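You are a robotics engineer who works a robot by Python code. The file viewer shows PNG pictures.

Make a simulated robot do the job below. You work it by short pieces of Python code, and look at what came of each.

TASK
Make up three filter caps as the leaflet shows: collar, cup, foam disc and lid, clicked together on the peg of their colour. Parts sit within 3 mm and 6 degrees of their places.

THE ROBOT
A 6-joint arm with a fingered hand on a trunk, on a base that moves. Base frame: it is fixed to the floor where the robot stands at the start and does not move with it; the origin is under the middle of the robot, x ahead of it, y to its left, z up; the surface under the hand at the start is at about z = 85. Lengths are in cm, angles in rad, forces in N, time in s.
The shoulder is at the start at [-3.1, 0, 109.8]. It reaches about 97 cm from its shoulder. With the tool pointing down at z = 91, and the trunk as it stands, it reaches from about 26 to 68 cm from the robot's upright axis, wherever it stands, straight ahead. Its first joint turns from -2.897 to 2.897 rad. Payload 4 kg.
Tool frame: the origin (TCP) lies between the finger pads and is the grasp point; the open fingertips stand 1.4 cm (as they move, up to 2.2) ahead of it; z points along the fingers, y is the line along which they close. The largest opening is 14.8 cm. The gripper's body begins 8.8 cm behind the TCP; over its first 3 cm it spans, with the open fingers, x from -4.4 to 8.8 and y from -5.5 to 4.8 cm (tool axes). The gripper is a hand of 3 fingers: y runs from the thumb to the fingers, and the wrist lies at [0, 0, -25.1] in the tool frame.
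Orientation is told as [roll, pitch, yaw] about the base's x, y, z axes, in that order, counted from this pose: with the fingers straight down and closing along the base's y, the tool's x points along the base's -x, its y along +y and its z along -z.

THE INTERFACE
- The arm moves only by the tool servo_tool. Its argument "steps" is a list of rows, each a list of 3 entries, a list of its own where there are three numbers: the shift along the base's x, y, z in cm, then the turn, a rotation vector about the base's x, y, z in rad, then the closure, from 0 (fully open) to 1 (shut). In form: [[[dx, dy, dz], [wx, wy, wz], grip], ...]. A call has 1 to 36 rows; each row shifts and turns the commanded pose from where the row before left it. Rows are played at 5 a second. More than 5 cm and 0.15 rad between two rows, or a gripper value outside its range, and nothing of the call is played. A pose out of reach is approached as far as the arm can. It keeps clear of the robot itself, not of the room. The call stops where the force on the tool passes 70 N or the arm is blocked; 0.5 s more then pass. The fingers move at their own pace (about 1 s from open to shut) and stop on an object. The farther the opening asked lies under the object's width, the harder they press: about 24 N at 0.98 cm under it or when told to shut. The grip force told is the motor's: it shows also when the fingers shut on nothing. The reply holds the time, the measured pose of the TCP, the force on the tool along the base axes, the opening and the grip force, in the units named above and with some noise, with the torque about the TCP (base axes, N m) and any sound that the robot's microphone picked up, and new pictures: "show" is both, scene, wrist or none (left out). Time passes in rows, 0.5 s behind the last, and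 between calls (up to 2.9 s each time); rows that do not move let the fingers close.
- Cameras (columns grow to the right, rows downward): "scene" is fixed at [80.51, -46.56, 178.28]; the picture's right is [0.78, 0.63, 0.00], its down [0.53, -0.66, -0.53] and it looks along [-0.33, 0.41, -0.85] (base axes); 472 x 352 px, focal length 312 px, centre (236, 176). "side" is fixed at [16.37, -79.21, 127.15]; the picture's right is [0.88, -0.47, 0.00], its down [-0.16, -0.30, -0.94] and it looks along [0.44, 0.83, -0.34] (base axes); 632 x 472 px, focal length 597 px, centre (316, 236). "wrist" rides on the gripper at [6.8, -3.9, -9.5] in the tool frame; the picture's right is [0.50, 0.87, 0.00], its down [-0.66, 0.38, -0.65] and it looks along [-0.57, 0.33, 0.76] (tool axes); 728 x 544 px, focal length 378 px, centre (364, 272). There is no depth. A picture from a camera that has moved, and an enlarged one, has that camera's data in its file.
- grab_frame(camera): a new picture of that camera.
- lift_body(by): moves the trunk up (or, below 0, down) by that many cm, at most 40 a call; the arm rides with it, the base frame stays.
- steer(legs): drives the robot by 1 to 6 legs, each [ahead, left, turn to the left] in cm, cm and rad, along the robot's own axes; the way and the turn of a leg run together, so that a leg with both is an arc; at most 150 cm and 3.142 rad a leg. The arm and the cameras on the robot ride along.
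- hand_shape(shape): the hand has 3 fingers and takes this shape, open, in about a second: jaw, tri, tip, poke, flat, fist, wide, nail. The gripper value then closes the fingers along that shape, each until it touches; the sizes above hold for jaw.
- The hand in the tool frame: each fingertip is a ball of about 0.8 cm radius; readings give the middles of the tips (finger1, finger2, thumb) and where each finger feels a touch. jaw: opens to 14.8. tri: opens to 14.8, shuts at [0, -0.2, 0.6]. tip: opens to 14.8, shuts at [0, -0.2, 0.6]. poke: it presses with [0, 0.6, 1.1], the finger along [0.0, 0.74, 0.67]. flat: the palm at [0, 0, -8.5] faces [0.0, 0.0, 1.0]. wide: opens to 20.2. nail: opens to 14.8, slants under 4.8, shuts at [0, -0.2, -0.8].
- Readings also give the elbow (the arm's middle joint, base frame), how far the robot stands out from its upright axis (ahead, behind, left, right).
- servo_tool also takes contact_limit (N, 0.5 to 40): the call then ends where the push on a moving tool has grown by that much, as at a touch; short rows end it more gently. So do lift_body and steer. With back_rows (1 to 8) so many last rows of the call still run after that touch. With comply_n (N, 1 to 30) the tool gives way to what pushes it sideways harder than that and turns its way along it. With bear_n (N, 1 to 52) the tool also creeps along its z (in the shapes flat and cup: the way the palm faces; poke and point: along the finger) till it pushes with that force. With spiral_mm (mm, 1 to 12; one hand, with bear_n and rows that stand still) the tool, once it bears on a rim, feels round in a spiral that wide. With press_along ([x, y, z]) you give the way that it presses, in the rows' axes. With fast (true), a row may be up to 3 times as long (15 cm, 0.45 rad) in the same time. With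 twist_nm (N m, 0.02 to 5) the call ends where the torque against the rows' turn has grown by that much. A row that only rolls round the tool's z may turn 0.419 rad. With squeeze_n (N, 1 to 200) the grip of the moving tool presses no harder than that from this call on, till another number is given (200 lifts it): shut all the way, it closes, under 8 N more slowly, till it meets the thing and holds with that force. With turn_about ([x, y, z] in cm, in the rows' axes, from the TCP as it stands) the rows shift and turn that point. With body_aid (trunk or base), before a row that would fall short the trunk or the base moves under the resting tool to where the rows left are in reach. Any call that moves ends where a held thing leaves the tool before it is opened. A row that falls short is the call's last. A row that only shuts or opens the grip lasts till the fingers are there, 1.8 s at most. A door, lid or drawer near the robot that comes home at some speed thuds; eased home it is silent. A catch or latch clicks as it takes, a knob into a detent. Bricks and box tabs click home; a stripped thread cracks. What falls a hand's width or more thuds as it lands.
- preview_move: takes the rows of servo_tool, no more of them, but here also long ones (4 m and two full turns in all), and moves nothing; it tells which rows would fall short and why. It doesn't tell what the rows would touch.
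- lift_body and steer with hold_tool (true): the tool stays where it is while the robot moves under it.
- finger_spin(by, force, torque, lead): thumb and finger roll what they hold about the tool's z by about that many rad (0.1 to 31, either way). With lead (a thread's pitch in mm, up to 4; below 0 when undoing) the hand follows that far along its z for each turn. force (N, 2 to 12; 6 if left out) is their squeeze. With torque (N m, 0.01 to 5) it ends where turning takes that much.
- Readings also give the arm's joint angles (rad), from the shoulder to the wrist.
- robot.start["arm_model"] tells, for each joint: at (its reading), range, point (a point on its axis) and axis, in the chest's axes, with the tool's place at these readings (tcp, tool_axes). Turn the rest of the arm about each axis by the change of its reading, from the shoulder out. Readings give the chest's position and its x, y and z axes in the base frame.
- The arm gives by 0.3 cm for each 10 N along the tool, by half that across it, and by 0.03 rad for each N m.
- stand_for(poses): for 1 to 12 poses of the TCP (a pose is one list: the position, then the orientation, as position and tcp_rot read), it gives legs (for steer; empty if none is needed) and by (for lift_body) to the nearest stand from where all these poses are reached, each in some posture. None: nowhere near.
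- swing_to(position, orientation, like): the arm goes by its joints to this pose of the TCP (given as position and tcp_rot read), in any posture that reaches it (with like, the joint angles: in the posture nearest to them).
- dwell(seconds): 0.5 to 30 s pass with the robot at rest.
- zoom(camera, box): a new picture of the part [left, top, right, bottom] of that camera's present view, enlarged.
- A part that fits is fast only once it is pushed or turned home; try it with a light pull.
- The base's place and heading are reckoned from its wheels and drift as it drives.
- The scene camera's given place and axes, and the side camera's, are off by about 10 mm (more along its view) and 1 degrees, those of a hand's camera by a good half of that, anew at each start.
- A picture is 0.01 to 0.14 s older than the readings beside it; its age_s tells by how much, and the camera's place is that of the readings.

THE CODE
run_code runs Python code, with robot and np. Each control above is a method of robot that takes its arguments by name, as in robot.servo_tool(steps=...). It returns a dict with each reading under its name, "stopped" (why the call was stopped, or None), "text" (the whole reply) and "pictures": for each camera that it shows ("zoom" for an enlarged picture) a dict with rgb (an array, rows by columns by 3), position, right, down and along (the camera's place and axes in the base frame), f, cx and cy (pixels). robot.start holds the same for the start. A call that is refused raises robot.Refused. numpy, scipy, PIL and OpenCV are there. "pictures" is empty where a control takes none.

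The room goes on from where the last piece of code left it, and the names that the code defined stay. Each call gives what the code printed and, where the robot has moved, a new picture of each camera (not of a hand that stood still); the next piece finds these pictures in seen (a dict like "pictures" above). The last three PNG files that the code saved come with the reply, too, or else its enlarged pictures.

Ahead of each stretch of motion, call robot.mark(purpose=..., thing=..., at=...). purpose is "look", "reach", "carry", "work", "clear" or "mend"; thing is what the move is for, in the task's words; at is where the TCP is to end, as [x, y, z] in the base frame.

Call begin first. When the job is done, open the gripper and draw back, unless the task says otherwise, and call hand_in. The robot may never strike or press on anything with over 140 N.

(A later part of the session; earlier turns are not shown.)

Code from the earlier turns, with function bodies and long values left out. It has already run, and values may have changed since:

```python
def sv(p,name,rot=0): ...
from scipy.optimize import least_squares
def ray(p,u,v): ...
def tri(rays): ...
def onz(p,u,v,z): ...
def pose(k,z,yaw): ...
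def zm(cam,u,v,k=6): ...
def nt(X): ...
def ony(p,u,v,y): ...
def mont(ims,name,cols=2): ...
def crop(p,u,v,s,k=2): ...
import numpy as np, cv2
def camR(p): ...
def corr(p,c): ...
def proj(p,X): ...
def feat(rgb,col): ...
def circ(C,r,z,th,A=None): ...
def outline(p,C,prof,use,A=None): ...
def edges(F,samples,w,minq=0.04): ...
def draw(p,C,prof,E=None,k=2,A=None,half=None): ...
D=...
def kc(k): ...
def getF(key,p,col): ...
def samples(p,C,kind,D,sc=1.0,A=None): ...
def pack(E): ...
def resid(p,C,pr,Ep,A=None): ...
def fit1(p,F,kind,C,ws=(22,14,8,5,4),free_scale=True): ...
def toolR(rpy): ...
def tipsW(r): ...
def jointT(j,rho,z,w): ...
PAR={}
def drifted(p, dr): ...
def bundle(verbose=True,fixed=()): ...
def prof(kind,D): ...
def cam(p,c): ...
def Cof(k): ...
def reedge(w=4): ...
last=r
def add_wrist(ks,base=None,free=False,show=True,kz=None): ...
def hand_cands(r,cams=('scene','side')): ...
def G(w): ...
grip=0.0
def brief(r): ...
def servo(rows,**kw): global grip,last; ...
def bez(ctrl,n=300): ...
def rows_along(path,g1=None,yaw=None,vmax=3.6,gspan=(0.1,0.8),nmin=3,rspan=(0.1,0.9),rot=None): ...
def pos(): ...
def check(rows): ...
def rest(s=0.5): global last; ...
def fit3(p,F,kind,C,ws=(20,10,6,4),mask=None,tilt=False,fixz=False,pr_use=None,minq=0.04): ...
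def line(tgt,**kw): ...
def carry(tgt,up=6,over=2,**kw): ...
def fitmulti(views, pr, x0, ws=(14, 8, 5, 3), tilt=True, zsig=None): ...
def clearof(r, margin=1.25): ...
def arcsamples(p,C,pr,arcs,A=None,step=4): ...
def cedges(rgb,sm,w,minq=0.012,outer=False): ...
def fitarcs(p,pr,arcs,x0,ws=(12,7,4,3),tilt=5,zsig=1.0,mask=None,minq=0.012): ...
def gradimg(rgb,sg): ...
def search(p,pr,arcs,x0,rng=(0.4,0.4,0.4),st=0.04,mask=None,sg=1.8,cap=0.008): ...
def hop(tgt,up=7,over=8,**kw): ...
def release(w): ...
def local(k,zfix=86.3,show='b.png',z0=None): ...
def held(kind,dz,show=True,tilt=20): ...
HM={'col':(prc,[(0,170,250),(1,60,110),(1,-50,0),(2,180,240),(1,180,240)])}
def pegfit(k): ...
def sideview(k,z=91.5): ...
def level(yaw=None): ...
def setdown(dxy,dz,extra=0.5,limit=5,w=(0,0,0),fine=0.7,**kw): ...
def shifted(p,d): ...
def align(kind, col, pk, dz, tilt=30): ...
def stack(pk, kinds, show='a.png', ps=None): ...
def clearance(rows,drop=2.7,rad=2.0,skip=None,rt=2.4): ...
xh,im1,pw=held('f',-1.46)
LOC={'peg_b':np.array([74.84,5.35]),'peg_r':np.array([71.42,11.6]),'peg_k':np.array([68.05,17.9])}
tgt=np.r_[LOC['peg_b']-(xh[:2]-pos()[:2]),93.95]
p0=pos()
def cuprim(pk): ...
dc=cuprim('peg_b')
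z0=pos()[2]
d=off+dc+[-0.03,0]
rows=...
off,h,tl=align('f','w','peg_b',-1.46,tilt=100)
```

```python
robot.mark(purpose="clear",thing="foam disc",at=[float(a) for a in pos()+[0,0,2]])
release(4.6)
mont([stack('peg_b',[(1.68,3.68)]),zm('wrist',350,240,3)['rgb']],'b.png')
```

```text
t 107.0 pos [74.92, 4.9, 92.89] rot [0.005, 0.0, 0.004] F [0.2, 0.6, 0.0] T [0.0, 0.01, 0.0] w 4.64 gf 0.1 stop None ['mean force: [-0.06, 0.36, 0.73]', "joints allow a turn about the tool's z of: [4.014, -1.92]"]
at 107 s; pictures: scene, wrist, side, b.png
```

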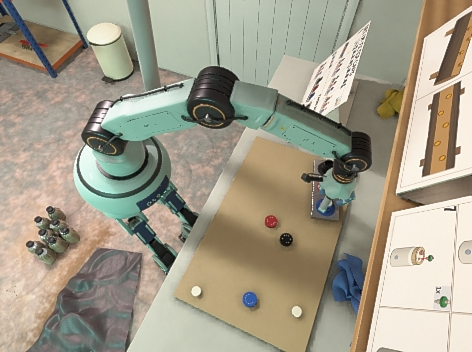

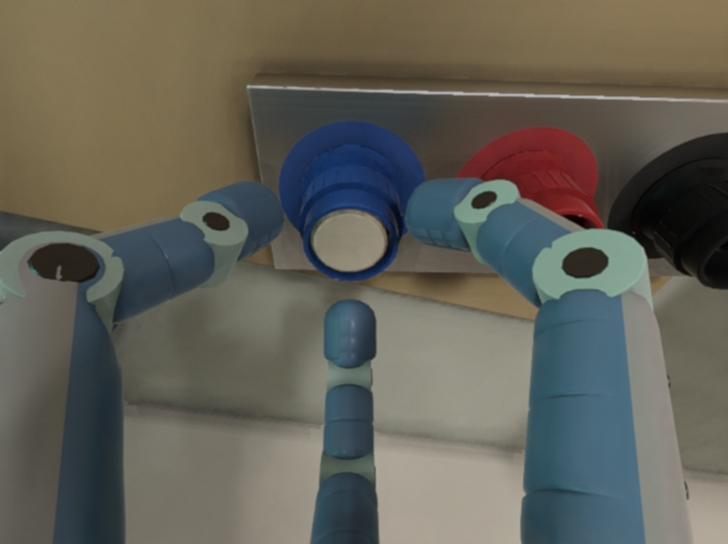

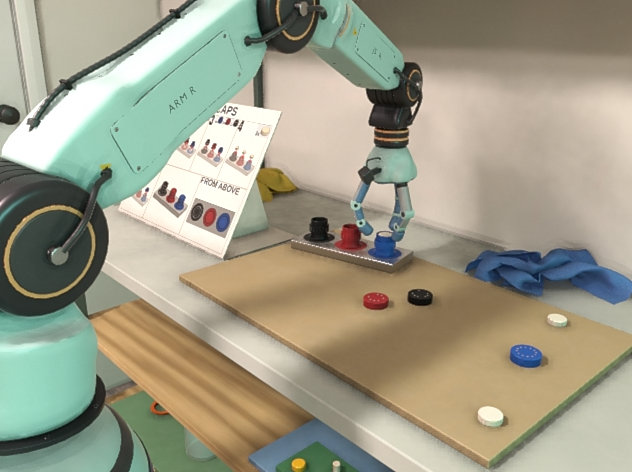

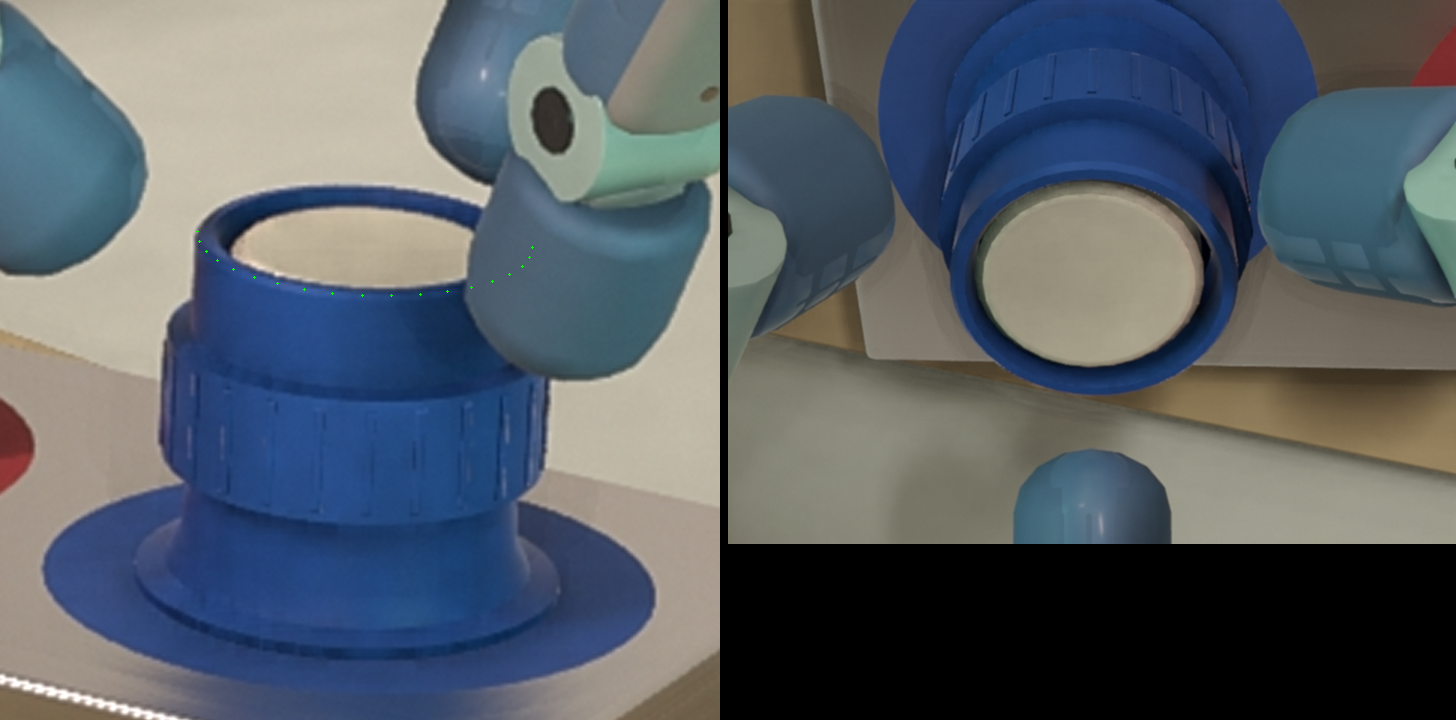

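```python
def reach_disc(k,dxy,ctrl):
    tgt=np.r_[PAR[k]+dxy,88.5];p0=pos()
    rows=rows_along(bez([p0,p0+[0,0,3],p0+[0,0,5]]+ctrl+[tgt+[0,0,7],tgt+[0,0,3.5],tgt]),yaw=0,vmax=4.0,rspan=(0.2,0.8))
    check(rows);clearance(rows,rad=0,rt=3.1)
    robot.mark(purpose="reach",thing="foam disc",at=[float(tgt[0]),float(tgt[1]),87.7])
    servo(rows);return local(k)
x=reach_disc('f3',[-0.15,-0.2],[])
```

```text
every row is in reach
clearance {'peg_r': 2.25, 'peg_b': 0.12, 'peg_k': 8.41} max z 95.9
t 110.2 pos [84.26, -26.25, 88.43] rot [0.002, 0.006, -0.003] F [0.2, 0.6, -0.1] T [0.02, -0.01, -0.01] w 4.65 gf 0.1 stop None ["joints allow a turn about the tool's z of: [4.538, -1.396]"]
f3 at [ 84.03 -25.94  86.36] vs map [-0.33  0.16  0.3 ] from TCP [-0.23  0.31 -2.07] 76 0.76
at 110 s; pictures: scene, wrist, side, b.png
```

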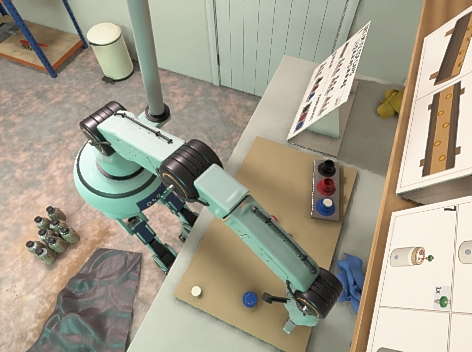

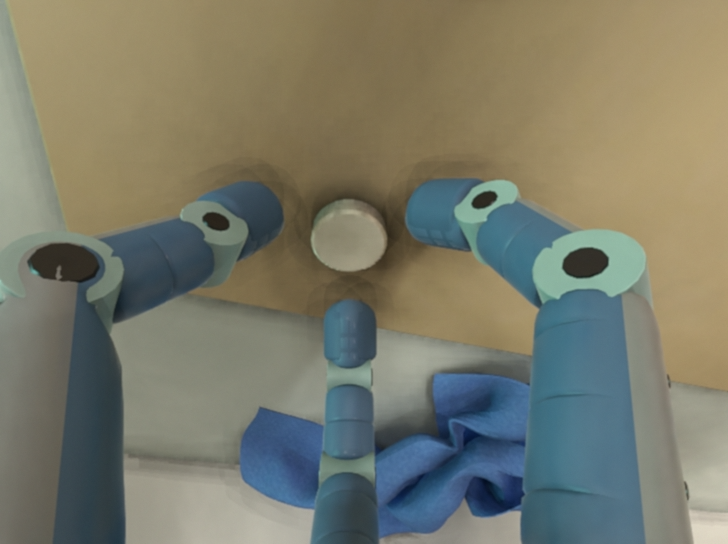

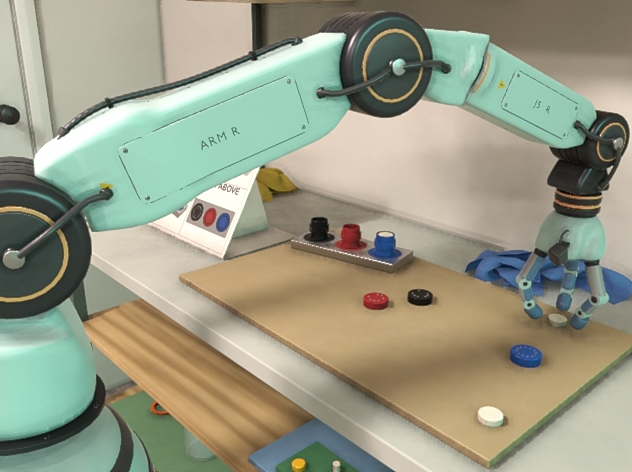

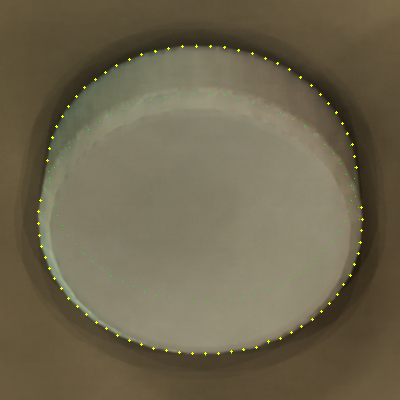

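```python
def pick_disc(x):
    d=(x-pos())[:2]-[-0.05,0.3]
    rows=[(np.r_[d,-0.3],level(),grip)]+[([0,0,-0.12],[0,0,0],grip)]*7
    r=servo(rows,contact_limit=2)
    assert r['stopped'] and 87.4<pos()[2]<88.0
    r=servo([([0,0,0],[0,0,0],1.0)],squeeze_n=5);print(r['fingertips'])
    xh,im1,pw=held('f',-1.46);sv(pw,'a.png')
    return xh
xh=pick_disc(x)
tgt=np.r_[LOC['peg_r']-[-0.05,0.35],93.9]
p0=pos()
rows=rows_along(bez([p0,p0+[0,0,4],p0+[0,0,8],tgt+[0,-6,3.2],tgt+[0,0,2],tgt]),yaw=0,vmax=3.6);check(rows);clearance(rows,drop=1.5,rad=1.4,skip='peg_r',rt=2.0)
```

```text
t 112.3 pos [84.08, -26.3, 87.58] rot [-0.006, -0.003, -0.002] F [-0.4, 0.2, 0.3] T [0.02, 0.0, -0.01] w 4.71 gf 0.1 stop stopped in row 8: the force on the tool changed by as much as was asked; the commanded pose now lies on the row's line, as far along as the tool got ['touch: [-, [-2.44, 1.67, 1.58], -]', "joints allow a turn about the tool's z of: [4.538, -1.396]", "stopped in row 8: the force on the tool changed by as much as was asked; the commanded pose now lies on the row's line, as far along as the tool got"]
t 113.8 pos [84.08, -26.3, 87.6] rot [-0.006, -0.003, -0.002] F [-0.2, 0.2, -0.3] T [-0.01, -0.01, 0.02] w 2.34 gf 4.9 stop None ['mean force: [0.14, 0.12, 0.55]', 'touch: [[1.3, 0.81, 0.74], [-1.05, 0.74, 0.62], [0.0, -1.18, 0.68]]', "joints allow a turn about the tool's z of: [4.538, -1.396]"]
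[[1.75, 1.15, 0.56], [-1.54, 1.0, 0.57], [-0.01, -1.82, 0.61]]
held [ 83.97 -25.96  86.22] tilt [ 0.015 -0.043] from TCP [-0.11  0.34 -1.38] n 58 res 0.45 score 0.91
every row is in reach
clearance {'peg_r': 0.6, 'peg_b': 2.13, 'peg_k': 3.35} max z 95.8
at 114 s; pictures: scene, wrist, side, a.png
```

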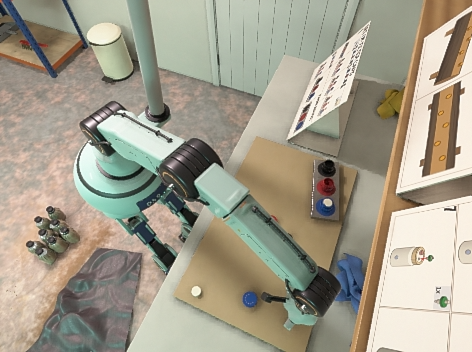

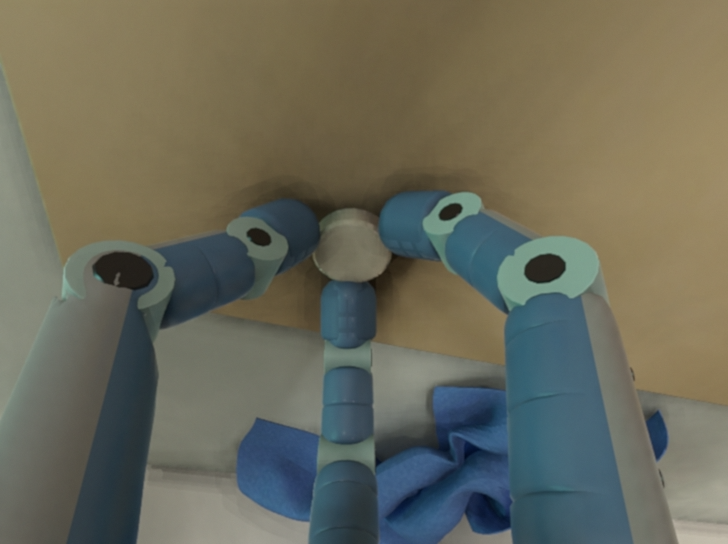

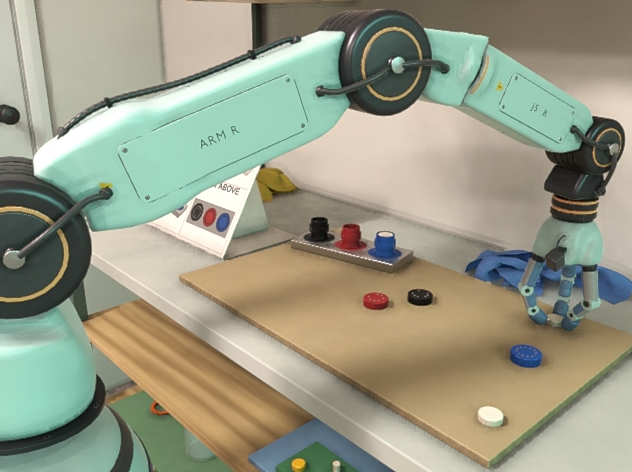

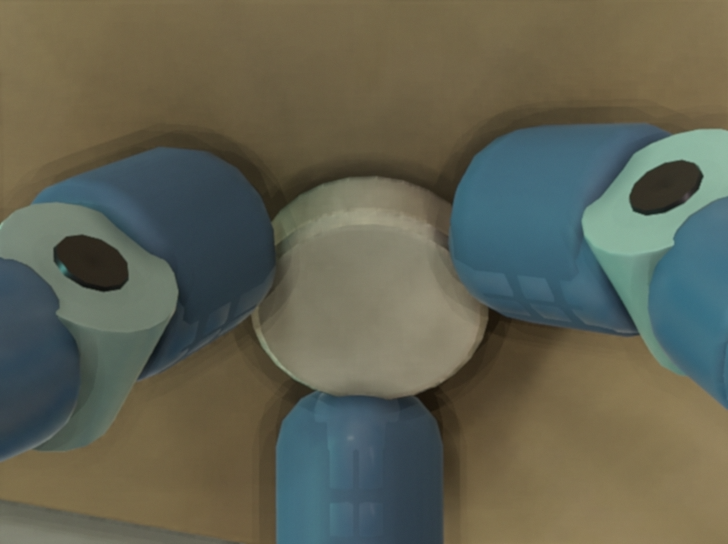

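```python
robot.mark(purpose="carry",thing="foam disc",at=[float(tgt[0]),float(tgt[1]),92.9])
r=servo(rows);rest()
off,h,tl=align('f','w','peg_r',-1.46,tilt=100)
dc=cuprim('peg_r');print('move',(off+dc).round(2))
```

```text
t 118.1 pos [71.41, 11.24, 93.93] rot [-0.001, 0.001, -0.004] F [-0.9, 0.0, 0.3] T [0.0, 0.0, 0.0] w 2.26 gf 4.9 stop None ['touch: [[1.24, 0.84, 0.84], [-1.1, 0.78, 0.66], [-0.03, -1.11, 0.82]]', "joints allow a turn about the tool's z of: [3.84, -1.92]"]
t 118.6 pos [71.4, 11.26, 93.91] rot [0.001, 0.001, -0.004] F [-0.2, 0.5, -1.1] T [0.0, 0.02, 0.01] w 2.26 gf 4.8 stop None ['mean force: [-0.09, 0.05, -0.16]', 'touch: [[1.26, 0.86, 0.76], [-1.1, 0.67, 0.65], [0.05, -1.06, 0.7]]']
[[1.82, 0.92, 0.59], [-1.59, 0.9, 0.56], [0.0, -1.64, 0.57]]
held [71.27 11.62 92.58] tilt [-0.026 -0.016] from TCP [-0.13  0.36 -1.33] n 52 res 0.26 score 0.95
peg_r [71.54 11.6  86.22] vs map [ 0.   -0.18  0.17] 34 0.11
side anchor [0.02 0.01 0.  ]
wrist only: offset [ 0.27 -0.02] height over block 4.52
joint: offset [ 0.21 -0.07] height over block 4.46 tilt [ 0.041 -0.009] side edges 23
peg_r [71.54 11.6  86.22] vs map [-0.   -0.18  0.17] 34 0.1
cup from peg axis [-0.06 -0.05] bottom over block 1.37
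move [ 0.15 -0.12]
at 119 s; pictures: scene, wrist, side, a.png, b.png, c.png
```

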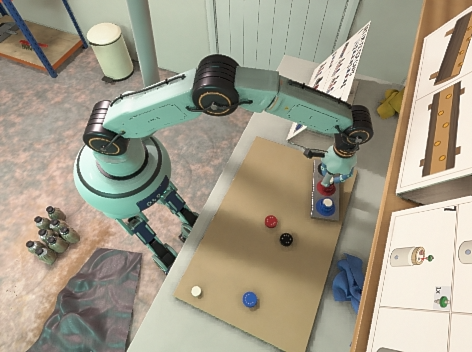

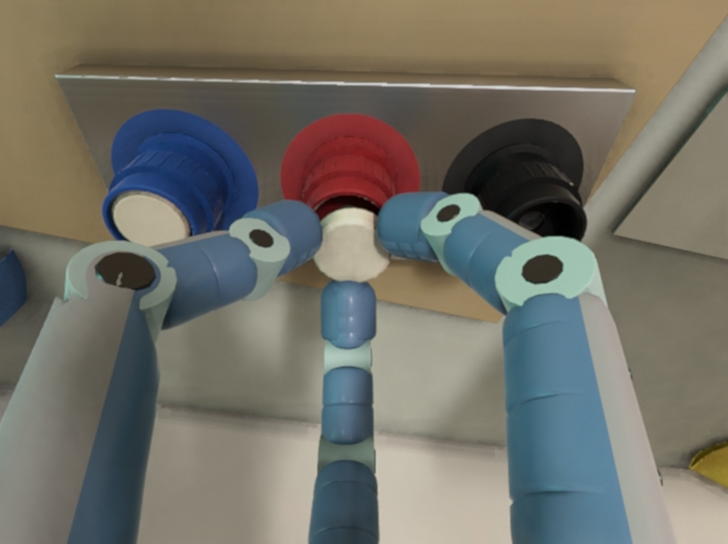

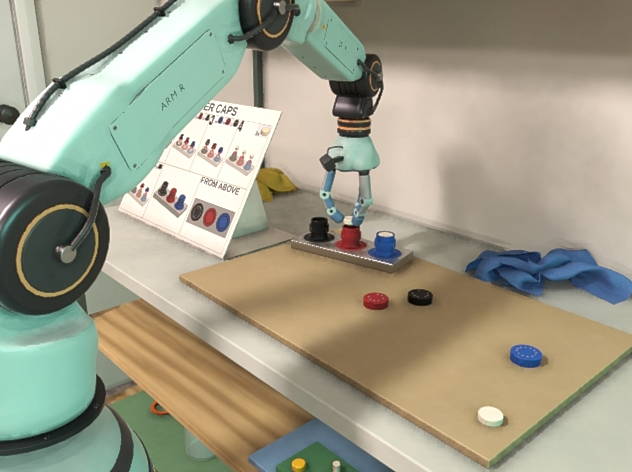

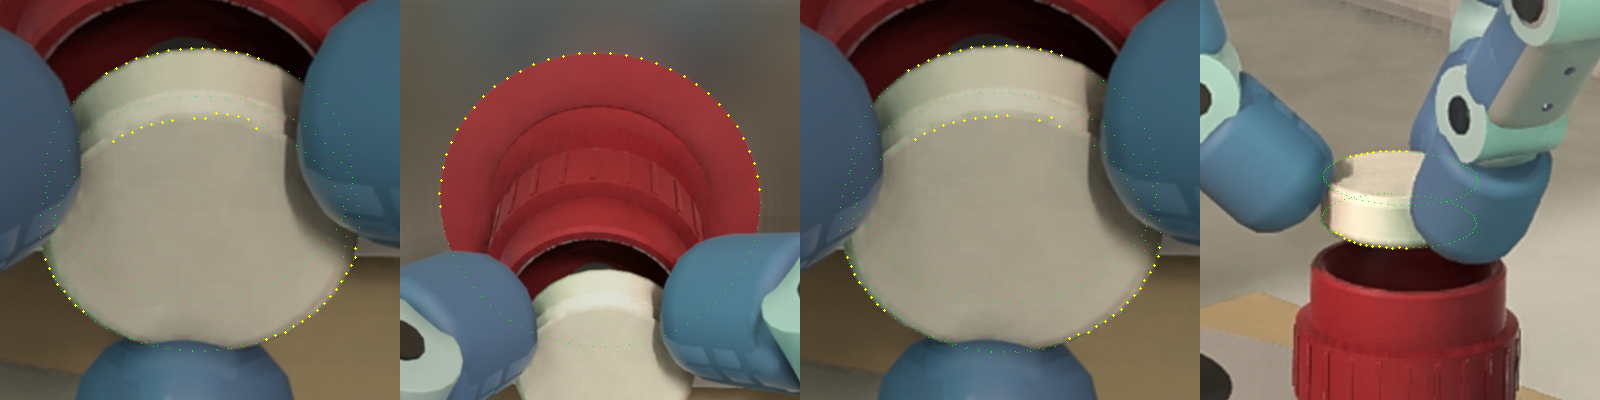

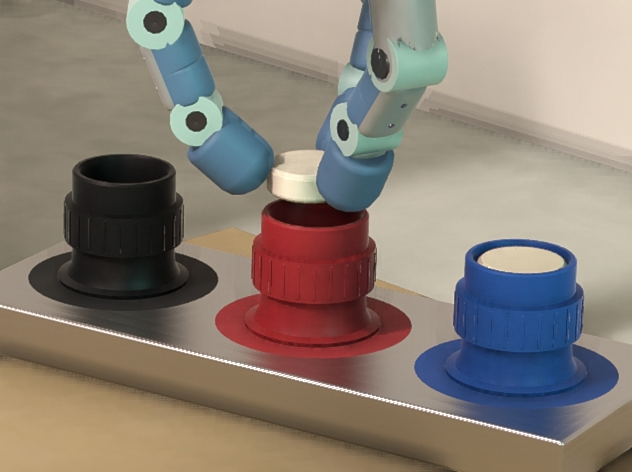

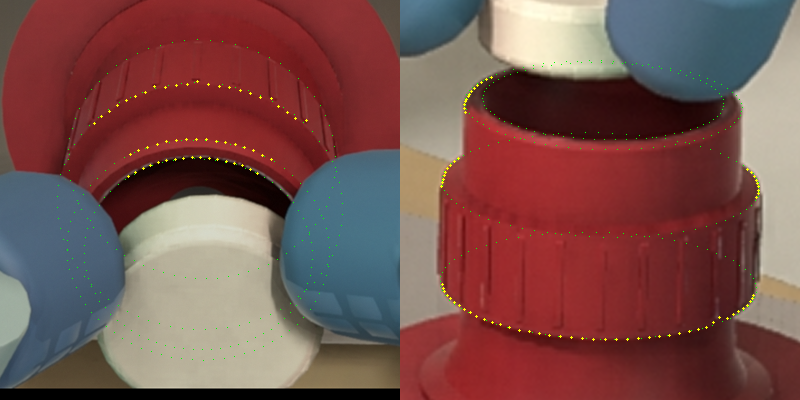

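```python
def insert_disc(d,pk,h):
    z0=pos()[2];gap=h-3.73;n=int(np.ceil((gap+0.25+0.35-0.4)/0.14))
    rows=[(np.r_[d*.7,-0.15],[0,0,0],1.0),(np.r_[d*.3,-0.25],[0,0,0],1.0)]+[([0,0,-0.14],[0,0,0],1.0)]*n
    r=servo(rows,contact_limit=3);print('went',z0-pos()[2],'gap was',gap)
    mont([stack(pk,[(1.68,3.68)]),zm('wrist',350,240,3)['rgb']],'b.png')
insert_disc(np.array([0.12,-0.09]),'peg_r',h)
```

```text
t 120.9 pos [71.37, 11.15, 92.94] rot [0.001, 0.0, -0.004] F [1.0, -0.1, 0.1] T [0.03, -0.01, 0.01] w 2.18 gf 4.5 stop stopped in row 9: the force on the tool changed by as much as was asked; the commanded pose now lies on the row's line, as far along as the tool got ['touch: [[1.13, 0.88, 0.77], [-1.18, 0.67, 0.89], [0.04, -1.19, 0.8]]', "joints allow a turn about the tool's z of: [3.84, -1.92]", "stopped in row 9: the force on the tool changed by as much as was asked; the commanded pose now lies on the row's line, as far along as the tool got"]
went 0.9699999999999989 gap was 0.7295194001885226
at 121 s; pictures: scene, wrist, side, b.png
```

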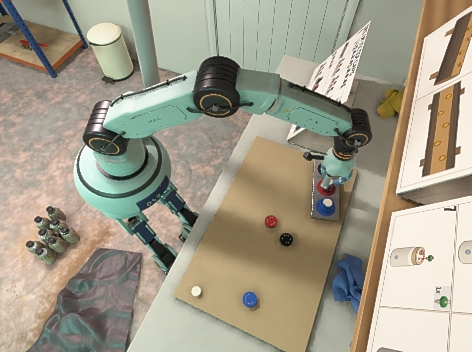

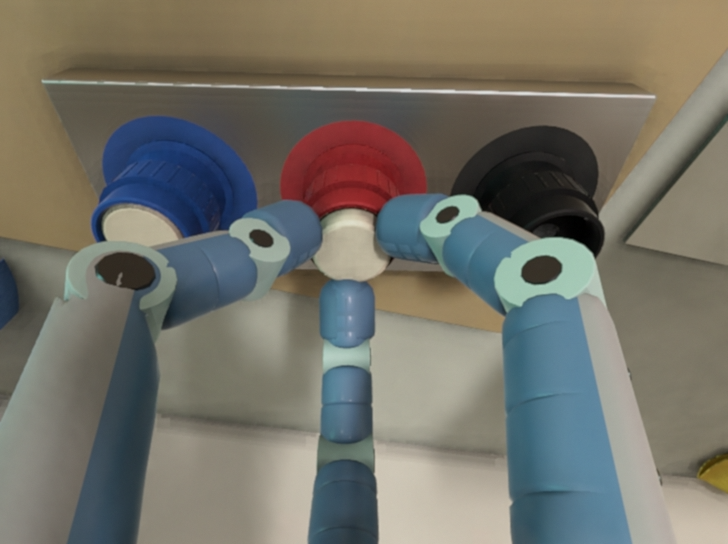

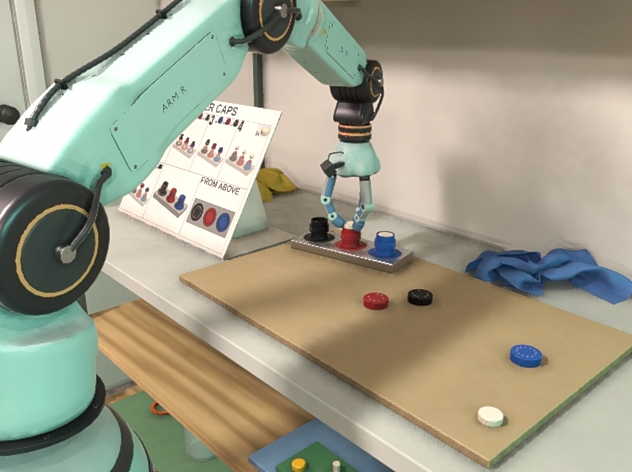

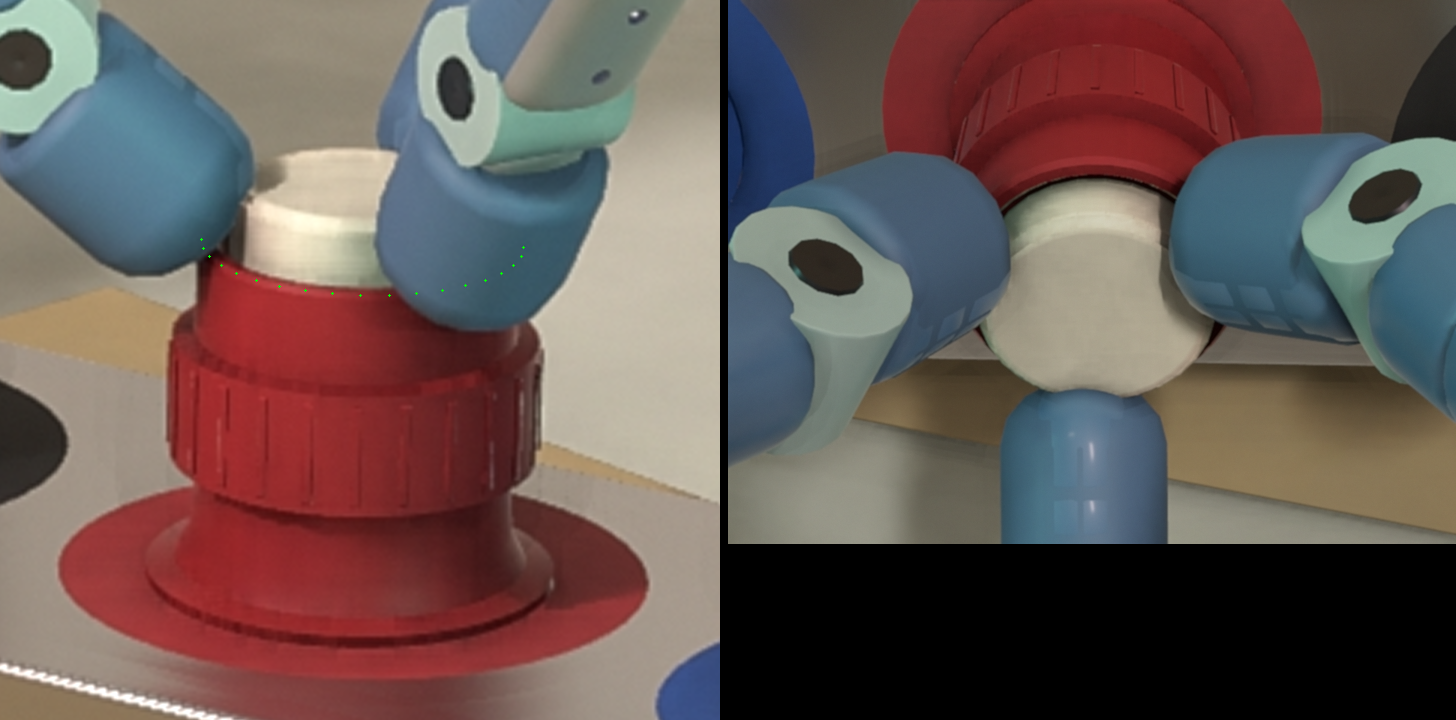

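```python
robot.mark(purpose="clear",thing="foam disc",at=[float(a) for a in pos()+[0,0,2]])
release(4.6)
mont([stack('peg_r',[(1.68,3.68)]),zm('wrist',350,240,3)['rgb']],'b.png')
```

```text
t 122.0 pos [71.36, 11.16, 92.91] rot [-0.001, 0.001, -0.004] F [-0.5, -0.2, -0.2] T [0.02, 0.0, 0.03] w 4.62 gf 0.2 stop None ['mean force: [0.46, -0.02, 0.29]', "joints allow a turn about the tool's z of: [3.84, -1.92]"]
at 122 s; pictures: scene, wrist, side, b.png
```

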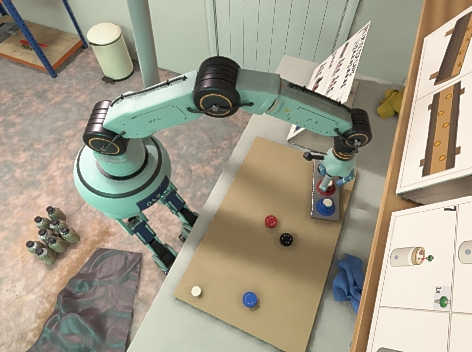

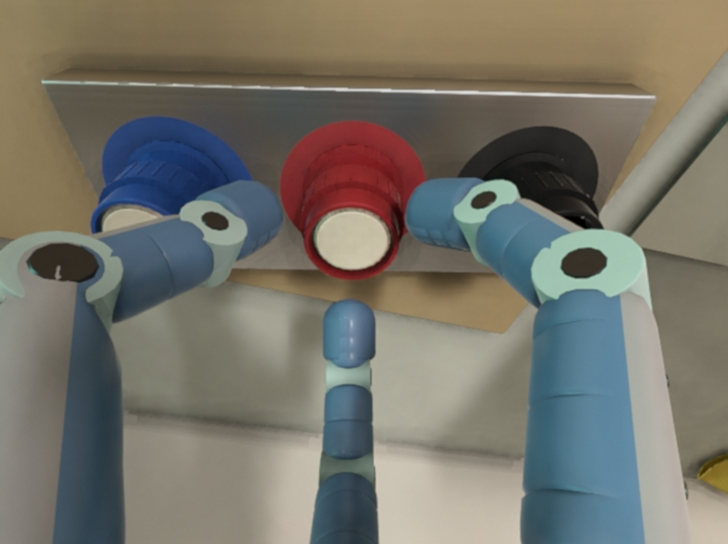

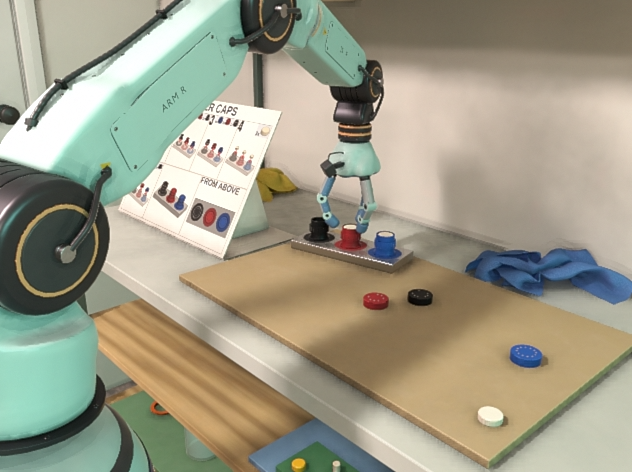

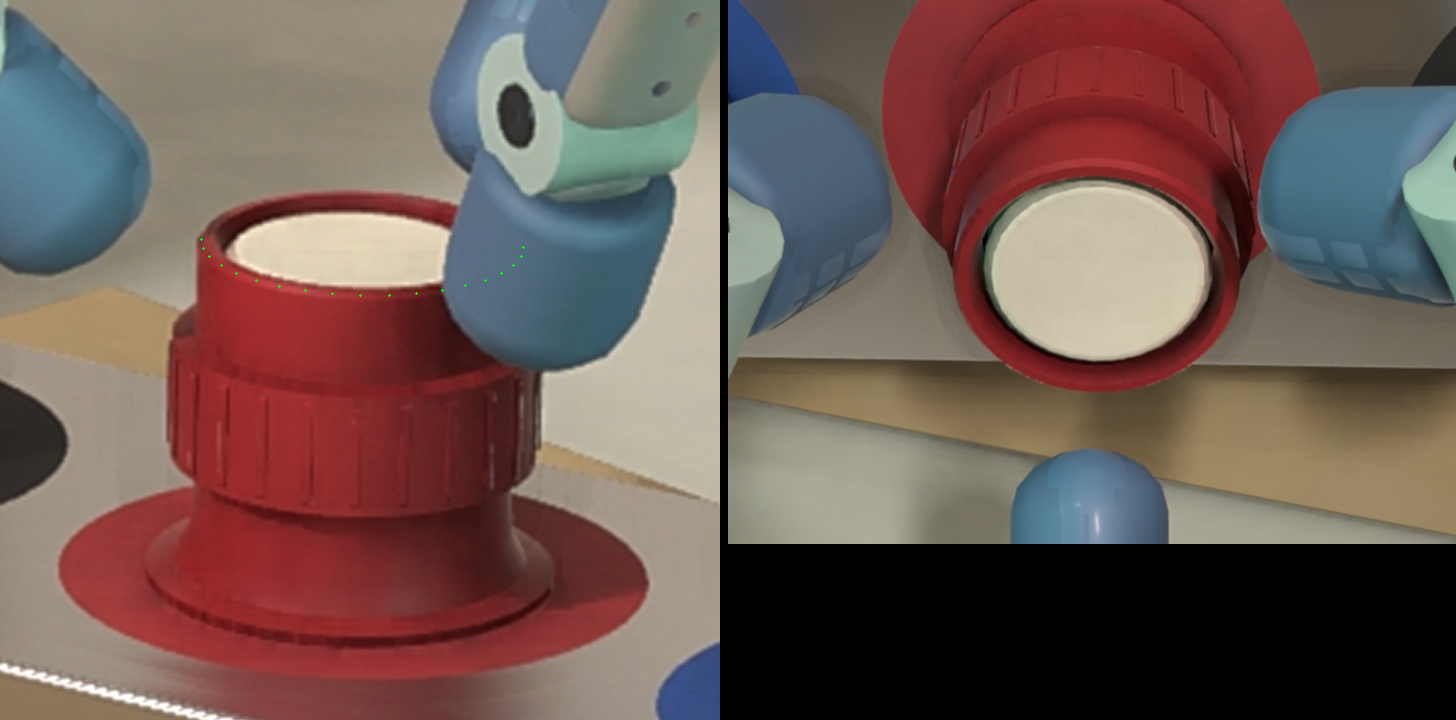

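```python
x=reach_disc('f1',[-0.05,-0.3],[])
```

```text
every row is in reach
clearance {'peg_r': -0.03, 'peg_b': 1.68, 'peg_k': 2.39} max z 95.9
t 126.5 pos [59.52, -39.09, 88.57] rot [0.001, 0.001, -0.004] F [-0.5, -0.3, -0.7] T [-0.01, -0.02, 0.01] w 4.63 gf 0.1 stop None ["joints allow a turn about the tool's z of: [4.887, -0.873]"]
f1 at [ 59.31 -38.79  86.28] vs map [-0.07  0.23  0.23] from TCP [-0.21  0.3  -2.29] 76 0.85
at 127 s; pictures: scene, wrist, side, b.png
```

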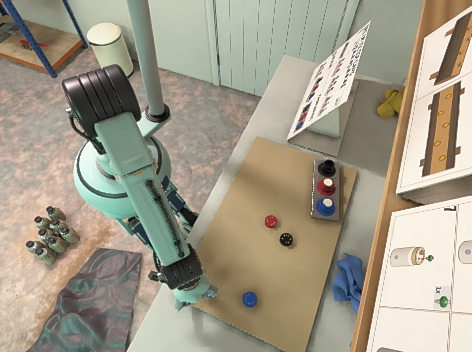

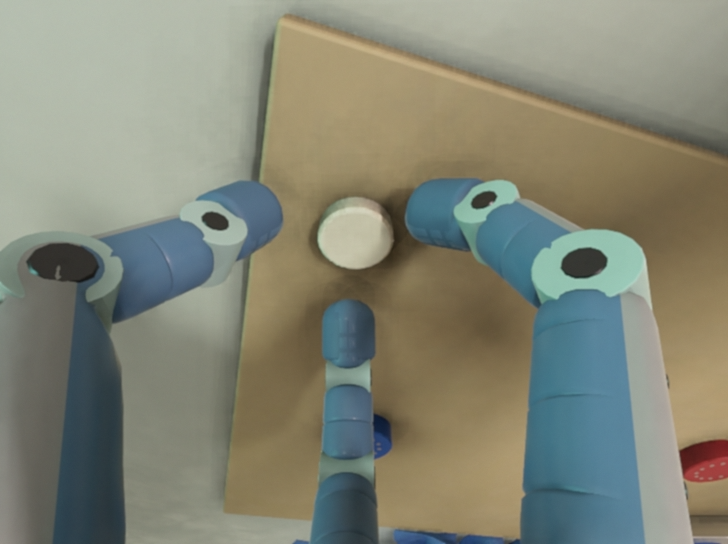

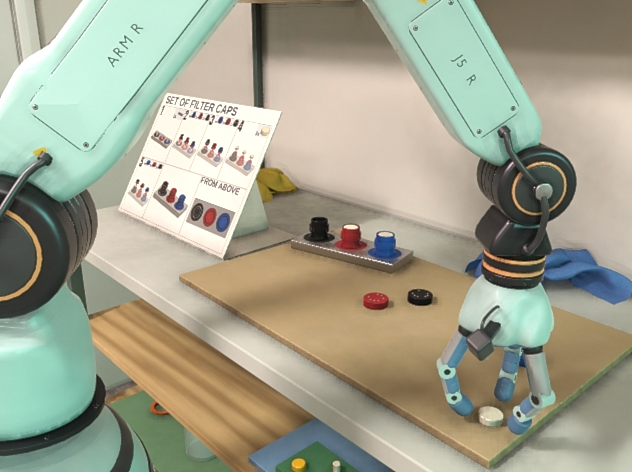

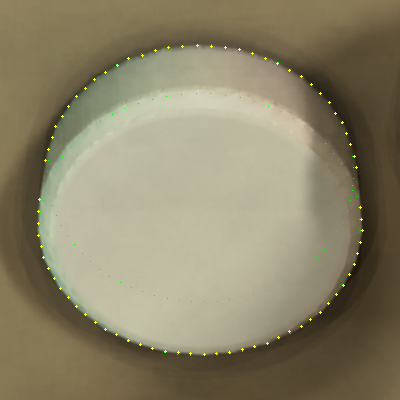

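```python
d=(x-pos())[:2]-[-0.05,0.3]
rows=[(np.r_[d,-0.45],level(),grip)]+[([0,0,-0.12],[0,0,0],grip)]*7
r=servo(rows,contact_limit=2)
assert r['stopped'] and 87.4<pos()[2]<88.0
r=servo([([0,0,0],[0,0,0],1.0)],squeeze_n=5);print(r['fingertips'])
xh,im1,pw=held('f',-1.46)
assert 2.0<r['grip_width']<2.8 and np.linalg.norm((xh[:3]-pos())-[0,0.3,-1.4])<0.4
tgt=np.r_[LOC['peg_k']-[-0.05,0.35],93.9]
p0=pos()
rows=rows_along(bez([p0,p0+[0,0,4],p0+[0,0,9],tgt+[-4,-8,3.2],tgt+[0,0,2],tgt]),yaw=0,vmax=4.0);check(rows);clearance(rows,drop=1.5,rad=1.4,skip='peg_k',rt=2.0)
robot.mark(purpose="carry",thing="foam disc",at=[float(tgt[0]),float(tgt[1]),92.9])
r=servo(rows);rest()
off,h,tl=align('f','w','peg_k',-1.46,tilt=100)
dc=cuprim('peg_k');print('move',(off+dc).round(2))
```

```text
t 128.4 pos [59.4, -39.12, 87.72] rot [0.001, 0.0, -0.004] F [-0.2, 1.2, -0.4] T [0.02, 0.0, -0.01] w 4.67 gf 0.0 stop stopped in row 7: the force on the tool changed by as much as was asked; the commanded pose now lies on the row's line, as far along as the tool got ['touch: [-, [-2.63, 1.49, 1.51], -]', "joints allow a turn about the tool's z of: [4.887, -0.873]", "stopped in row 7: the force on the tool changed by as much as was asked; the commanded pose now lies on the row's line, as far along as the tool got"]
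t 129.9 pos [59.4, -39.12, 87.72] rot [0.001, 0.001, -0.004] F [0.1, 0.1, 0.0] T [0.02, 0.01, -0.01] w 2.29 gf 4.8 stop None ['mean force: [0.28, 0.19, 0.57]', 'touch: [[1.34, 0.77, 0.74], [-1.01, 0.59, 0.71], [0.04, -1.1, 0.67]]', "joints allow a turn about the tool's z of: [4.887, -0.873]"]
[[1.85, 1.07, 0.66], [-1.57, 0.9, 0.55], [-0.04, -1.72, 0.52]]
held [ 59.07 -38.76  86.37] tilt [-0.014  0.008] from TCP [-0.33  0.36 -1.35] n 56 res 0.26 score 0.94
every row is in reach
clearance {'peg_r': 2.55, 'peg_b': 5.88, 'peg_k': 0.6} max z 96.0
t 135.0 pos [68.06, 17.47, 93.84] rot [0.005, 0.003, 0.003] F [0.9, -0.3, -0.5] T [0.02, 0.02, 0.0] w 2.15 gf 4.8 stop None ['touch: [[1.31, 0.91, 0.76], [-1.07, 0.64, 0.77], [0.07, -1.05, 0.83]]', "joints allow a turn about the tool's z of: [3.84, -2.094]"]
t 135.5 pos [68.02, 17.48, 93.87] rot [0.007, 0.003, 0.003] F [-0.5, 0.2, 0.7] T [0.0, 0.0, 0.01] w 2.15 gf 4.7 stop None ['mean force: [0.11, 0.26, 0.13]', 'touch: [[1.31, 0.88, 0.81], [-1.1, 0.74, 0.72], [0.07, -1.12, 0.79]]']
[[1.85, 1.07, 0.66], [-1.57, 0.9, 0.55], [0.03, -1.55, 0.58]]
held [67.74 17.85 92.54] tilt [-0.026  0.047] from TCP [-0.28  0.37 -1.33] n 57 res 0.29 score 0.97
peg_k [68.04 18.02 86.22] vs map [-0.08 -0.16  0.16] 35 0.08
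side anchor [ 0.02  0.   -0.  ]
wrist only: offset [0.3  0.17] height over block 4.49
joint: offset [0.19 0.11] height over block 4.37 tilt [0.01  0.015] side edges 23
peg_k [68.04 18.02 86.22] vs map [-0.08 -0.16  0.16] 35 0.1
cup from peg axis [0.01 0.03] bottom over block 1.37
move [0.2  0.14]
at 136 s; pictures: scene, wrist, side, a.png, b.png, c.png
```

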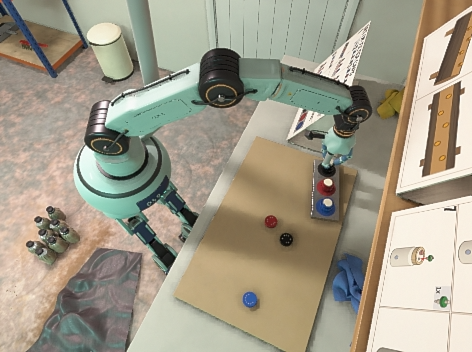

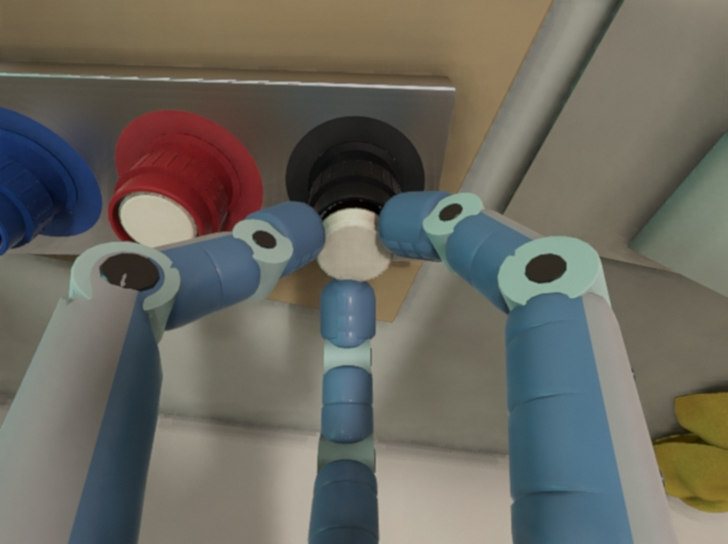

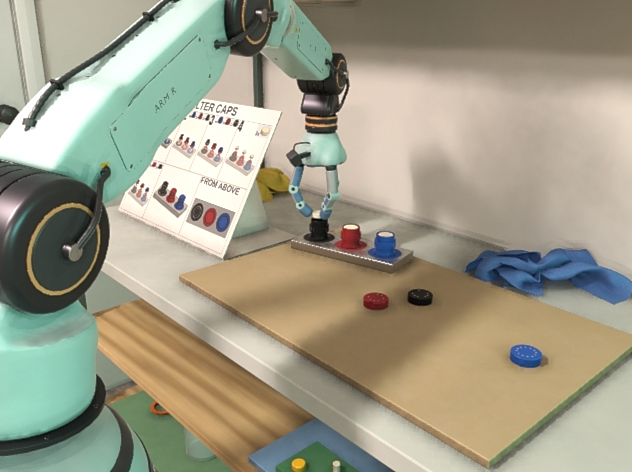

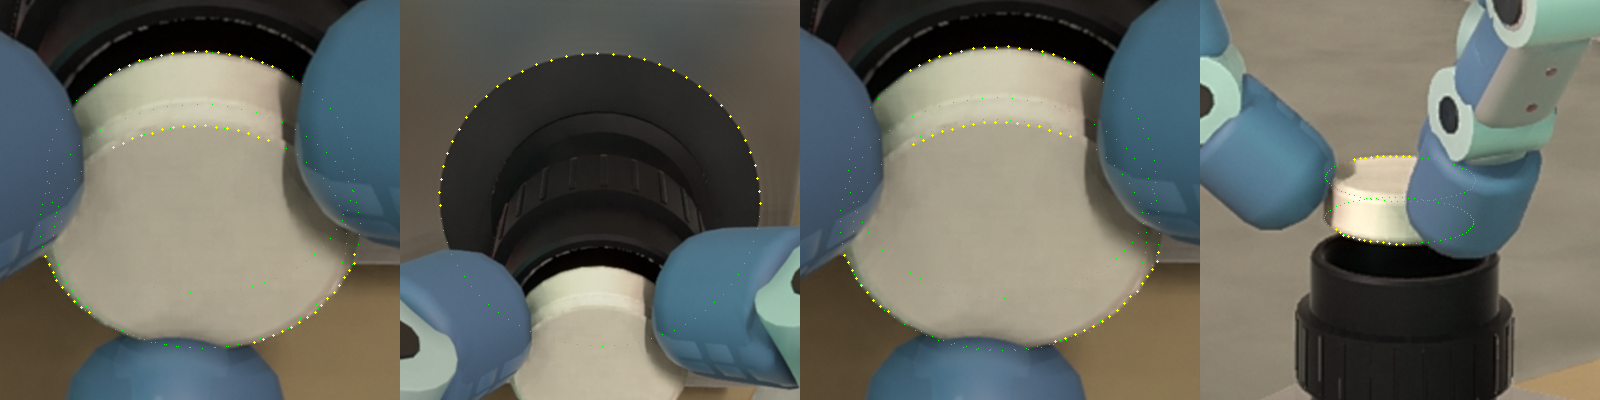

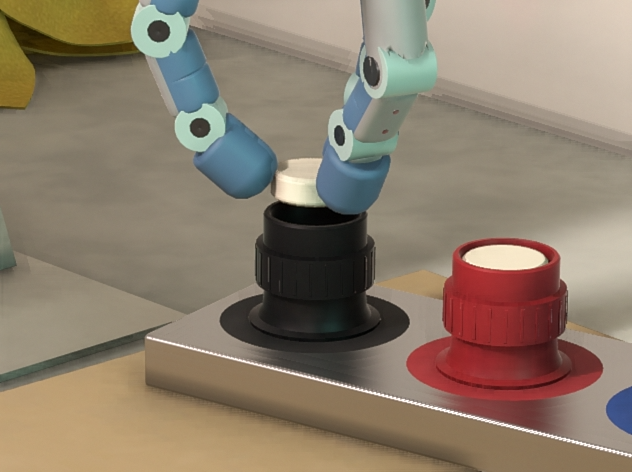

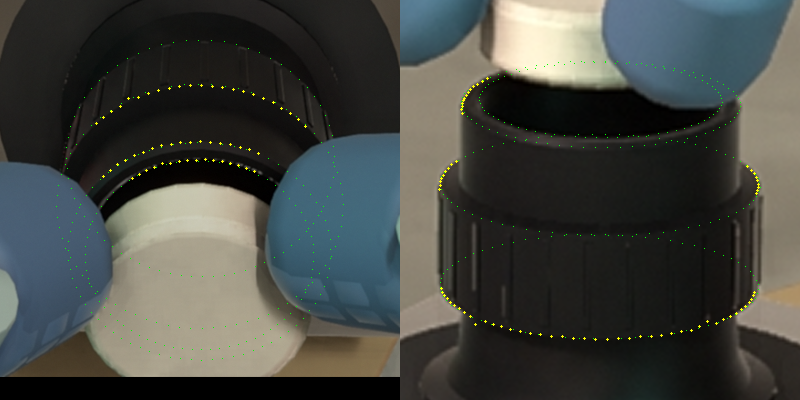

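```python
insert_disc(np.array([0.2,0.13]),'peg_k',h)
```

```text
t 137.8 pos [68.3, 17.55, 92.97] rot [0.007, 0.003, 0.003] F [0.6, 1.7, 0.9] T [0.01, 0.0, 0.01] w 2.18 gf 5.6 stop stopped in row 8: the force on the tool changed by as much as was asked; the commanded pose now lies on the row's line, as far along as the tool got ['touch: [[1.57, 0.86, 1.34], [-1.21, 0.82, 1.31], [-0.18, -1.54, 1.3]]', "joints allow a turn about the tool's z of: [3.84, -2.094]", "stopped in row 8: the force on the tool changed by as much as was asked; the commanded pose now lies on the row's line, as far along as the tool got"]
went 0.9000000000000057 gap was 0.6355984781301776
at 138 s; pictures: scene, wrist, side, b.png
```

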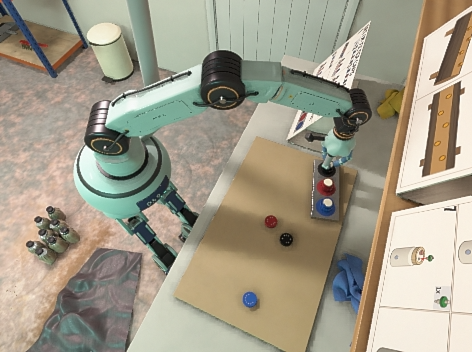

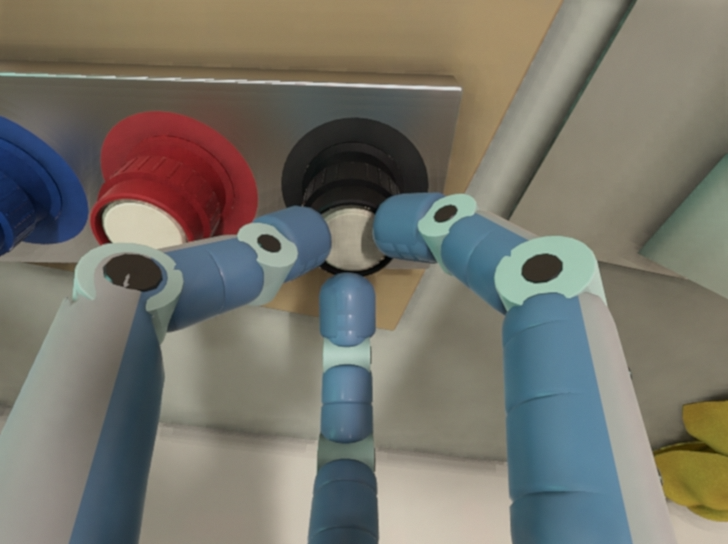

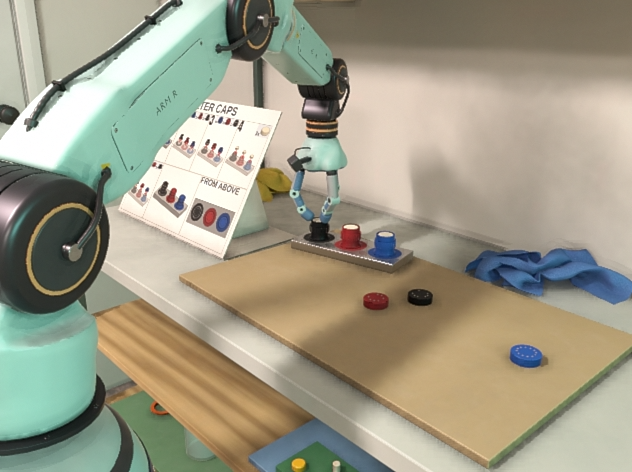

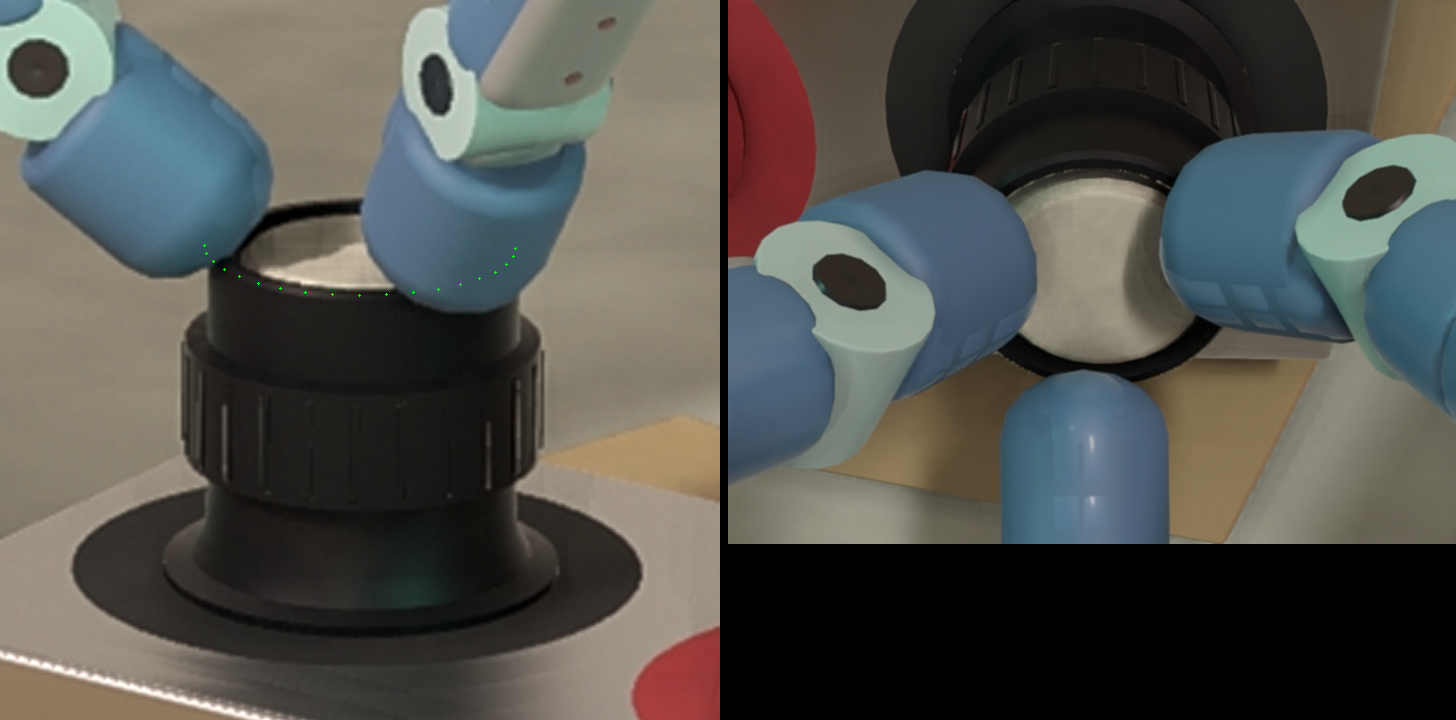

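```python
robot.mark(purpose="clear",thing="foam disc",at=[float(a) for a in pos()+[0,0,2]])
release(4.8)
mont([stack('peg_k',[(1.68,3.68)]),zm('wrist',350,240,3)['rgb']],'b.png')
```

```text
t 138.7 pos [68.3, 17.52, 92.96] rot [0.007, 0.003, 0.003] F [0.1, 0.3, 0.5] T [-0.01, -0.01, 0.03] w 4.81 gf 0.1 stop None ['mean force: [-0.15, 0.27, 0.16]', "joints allow a turn about the tool's z of: [3.84, -2.094]"]
at 139 s; pictures: scene, wrist, side, b.png
```

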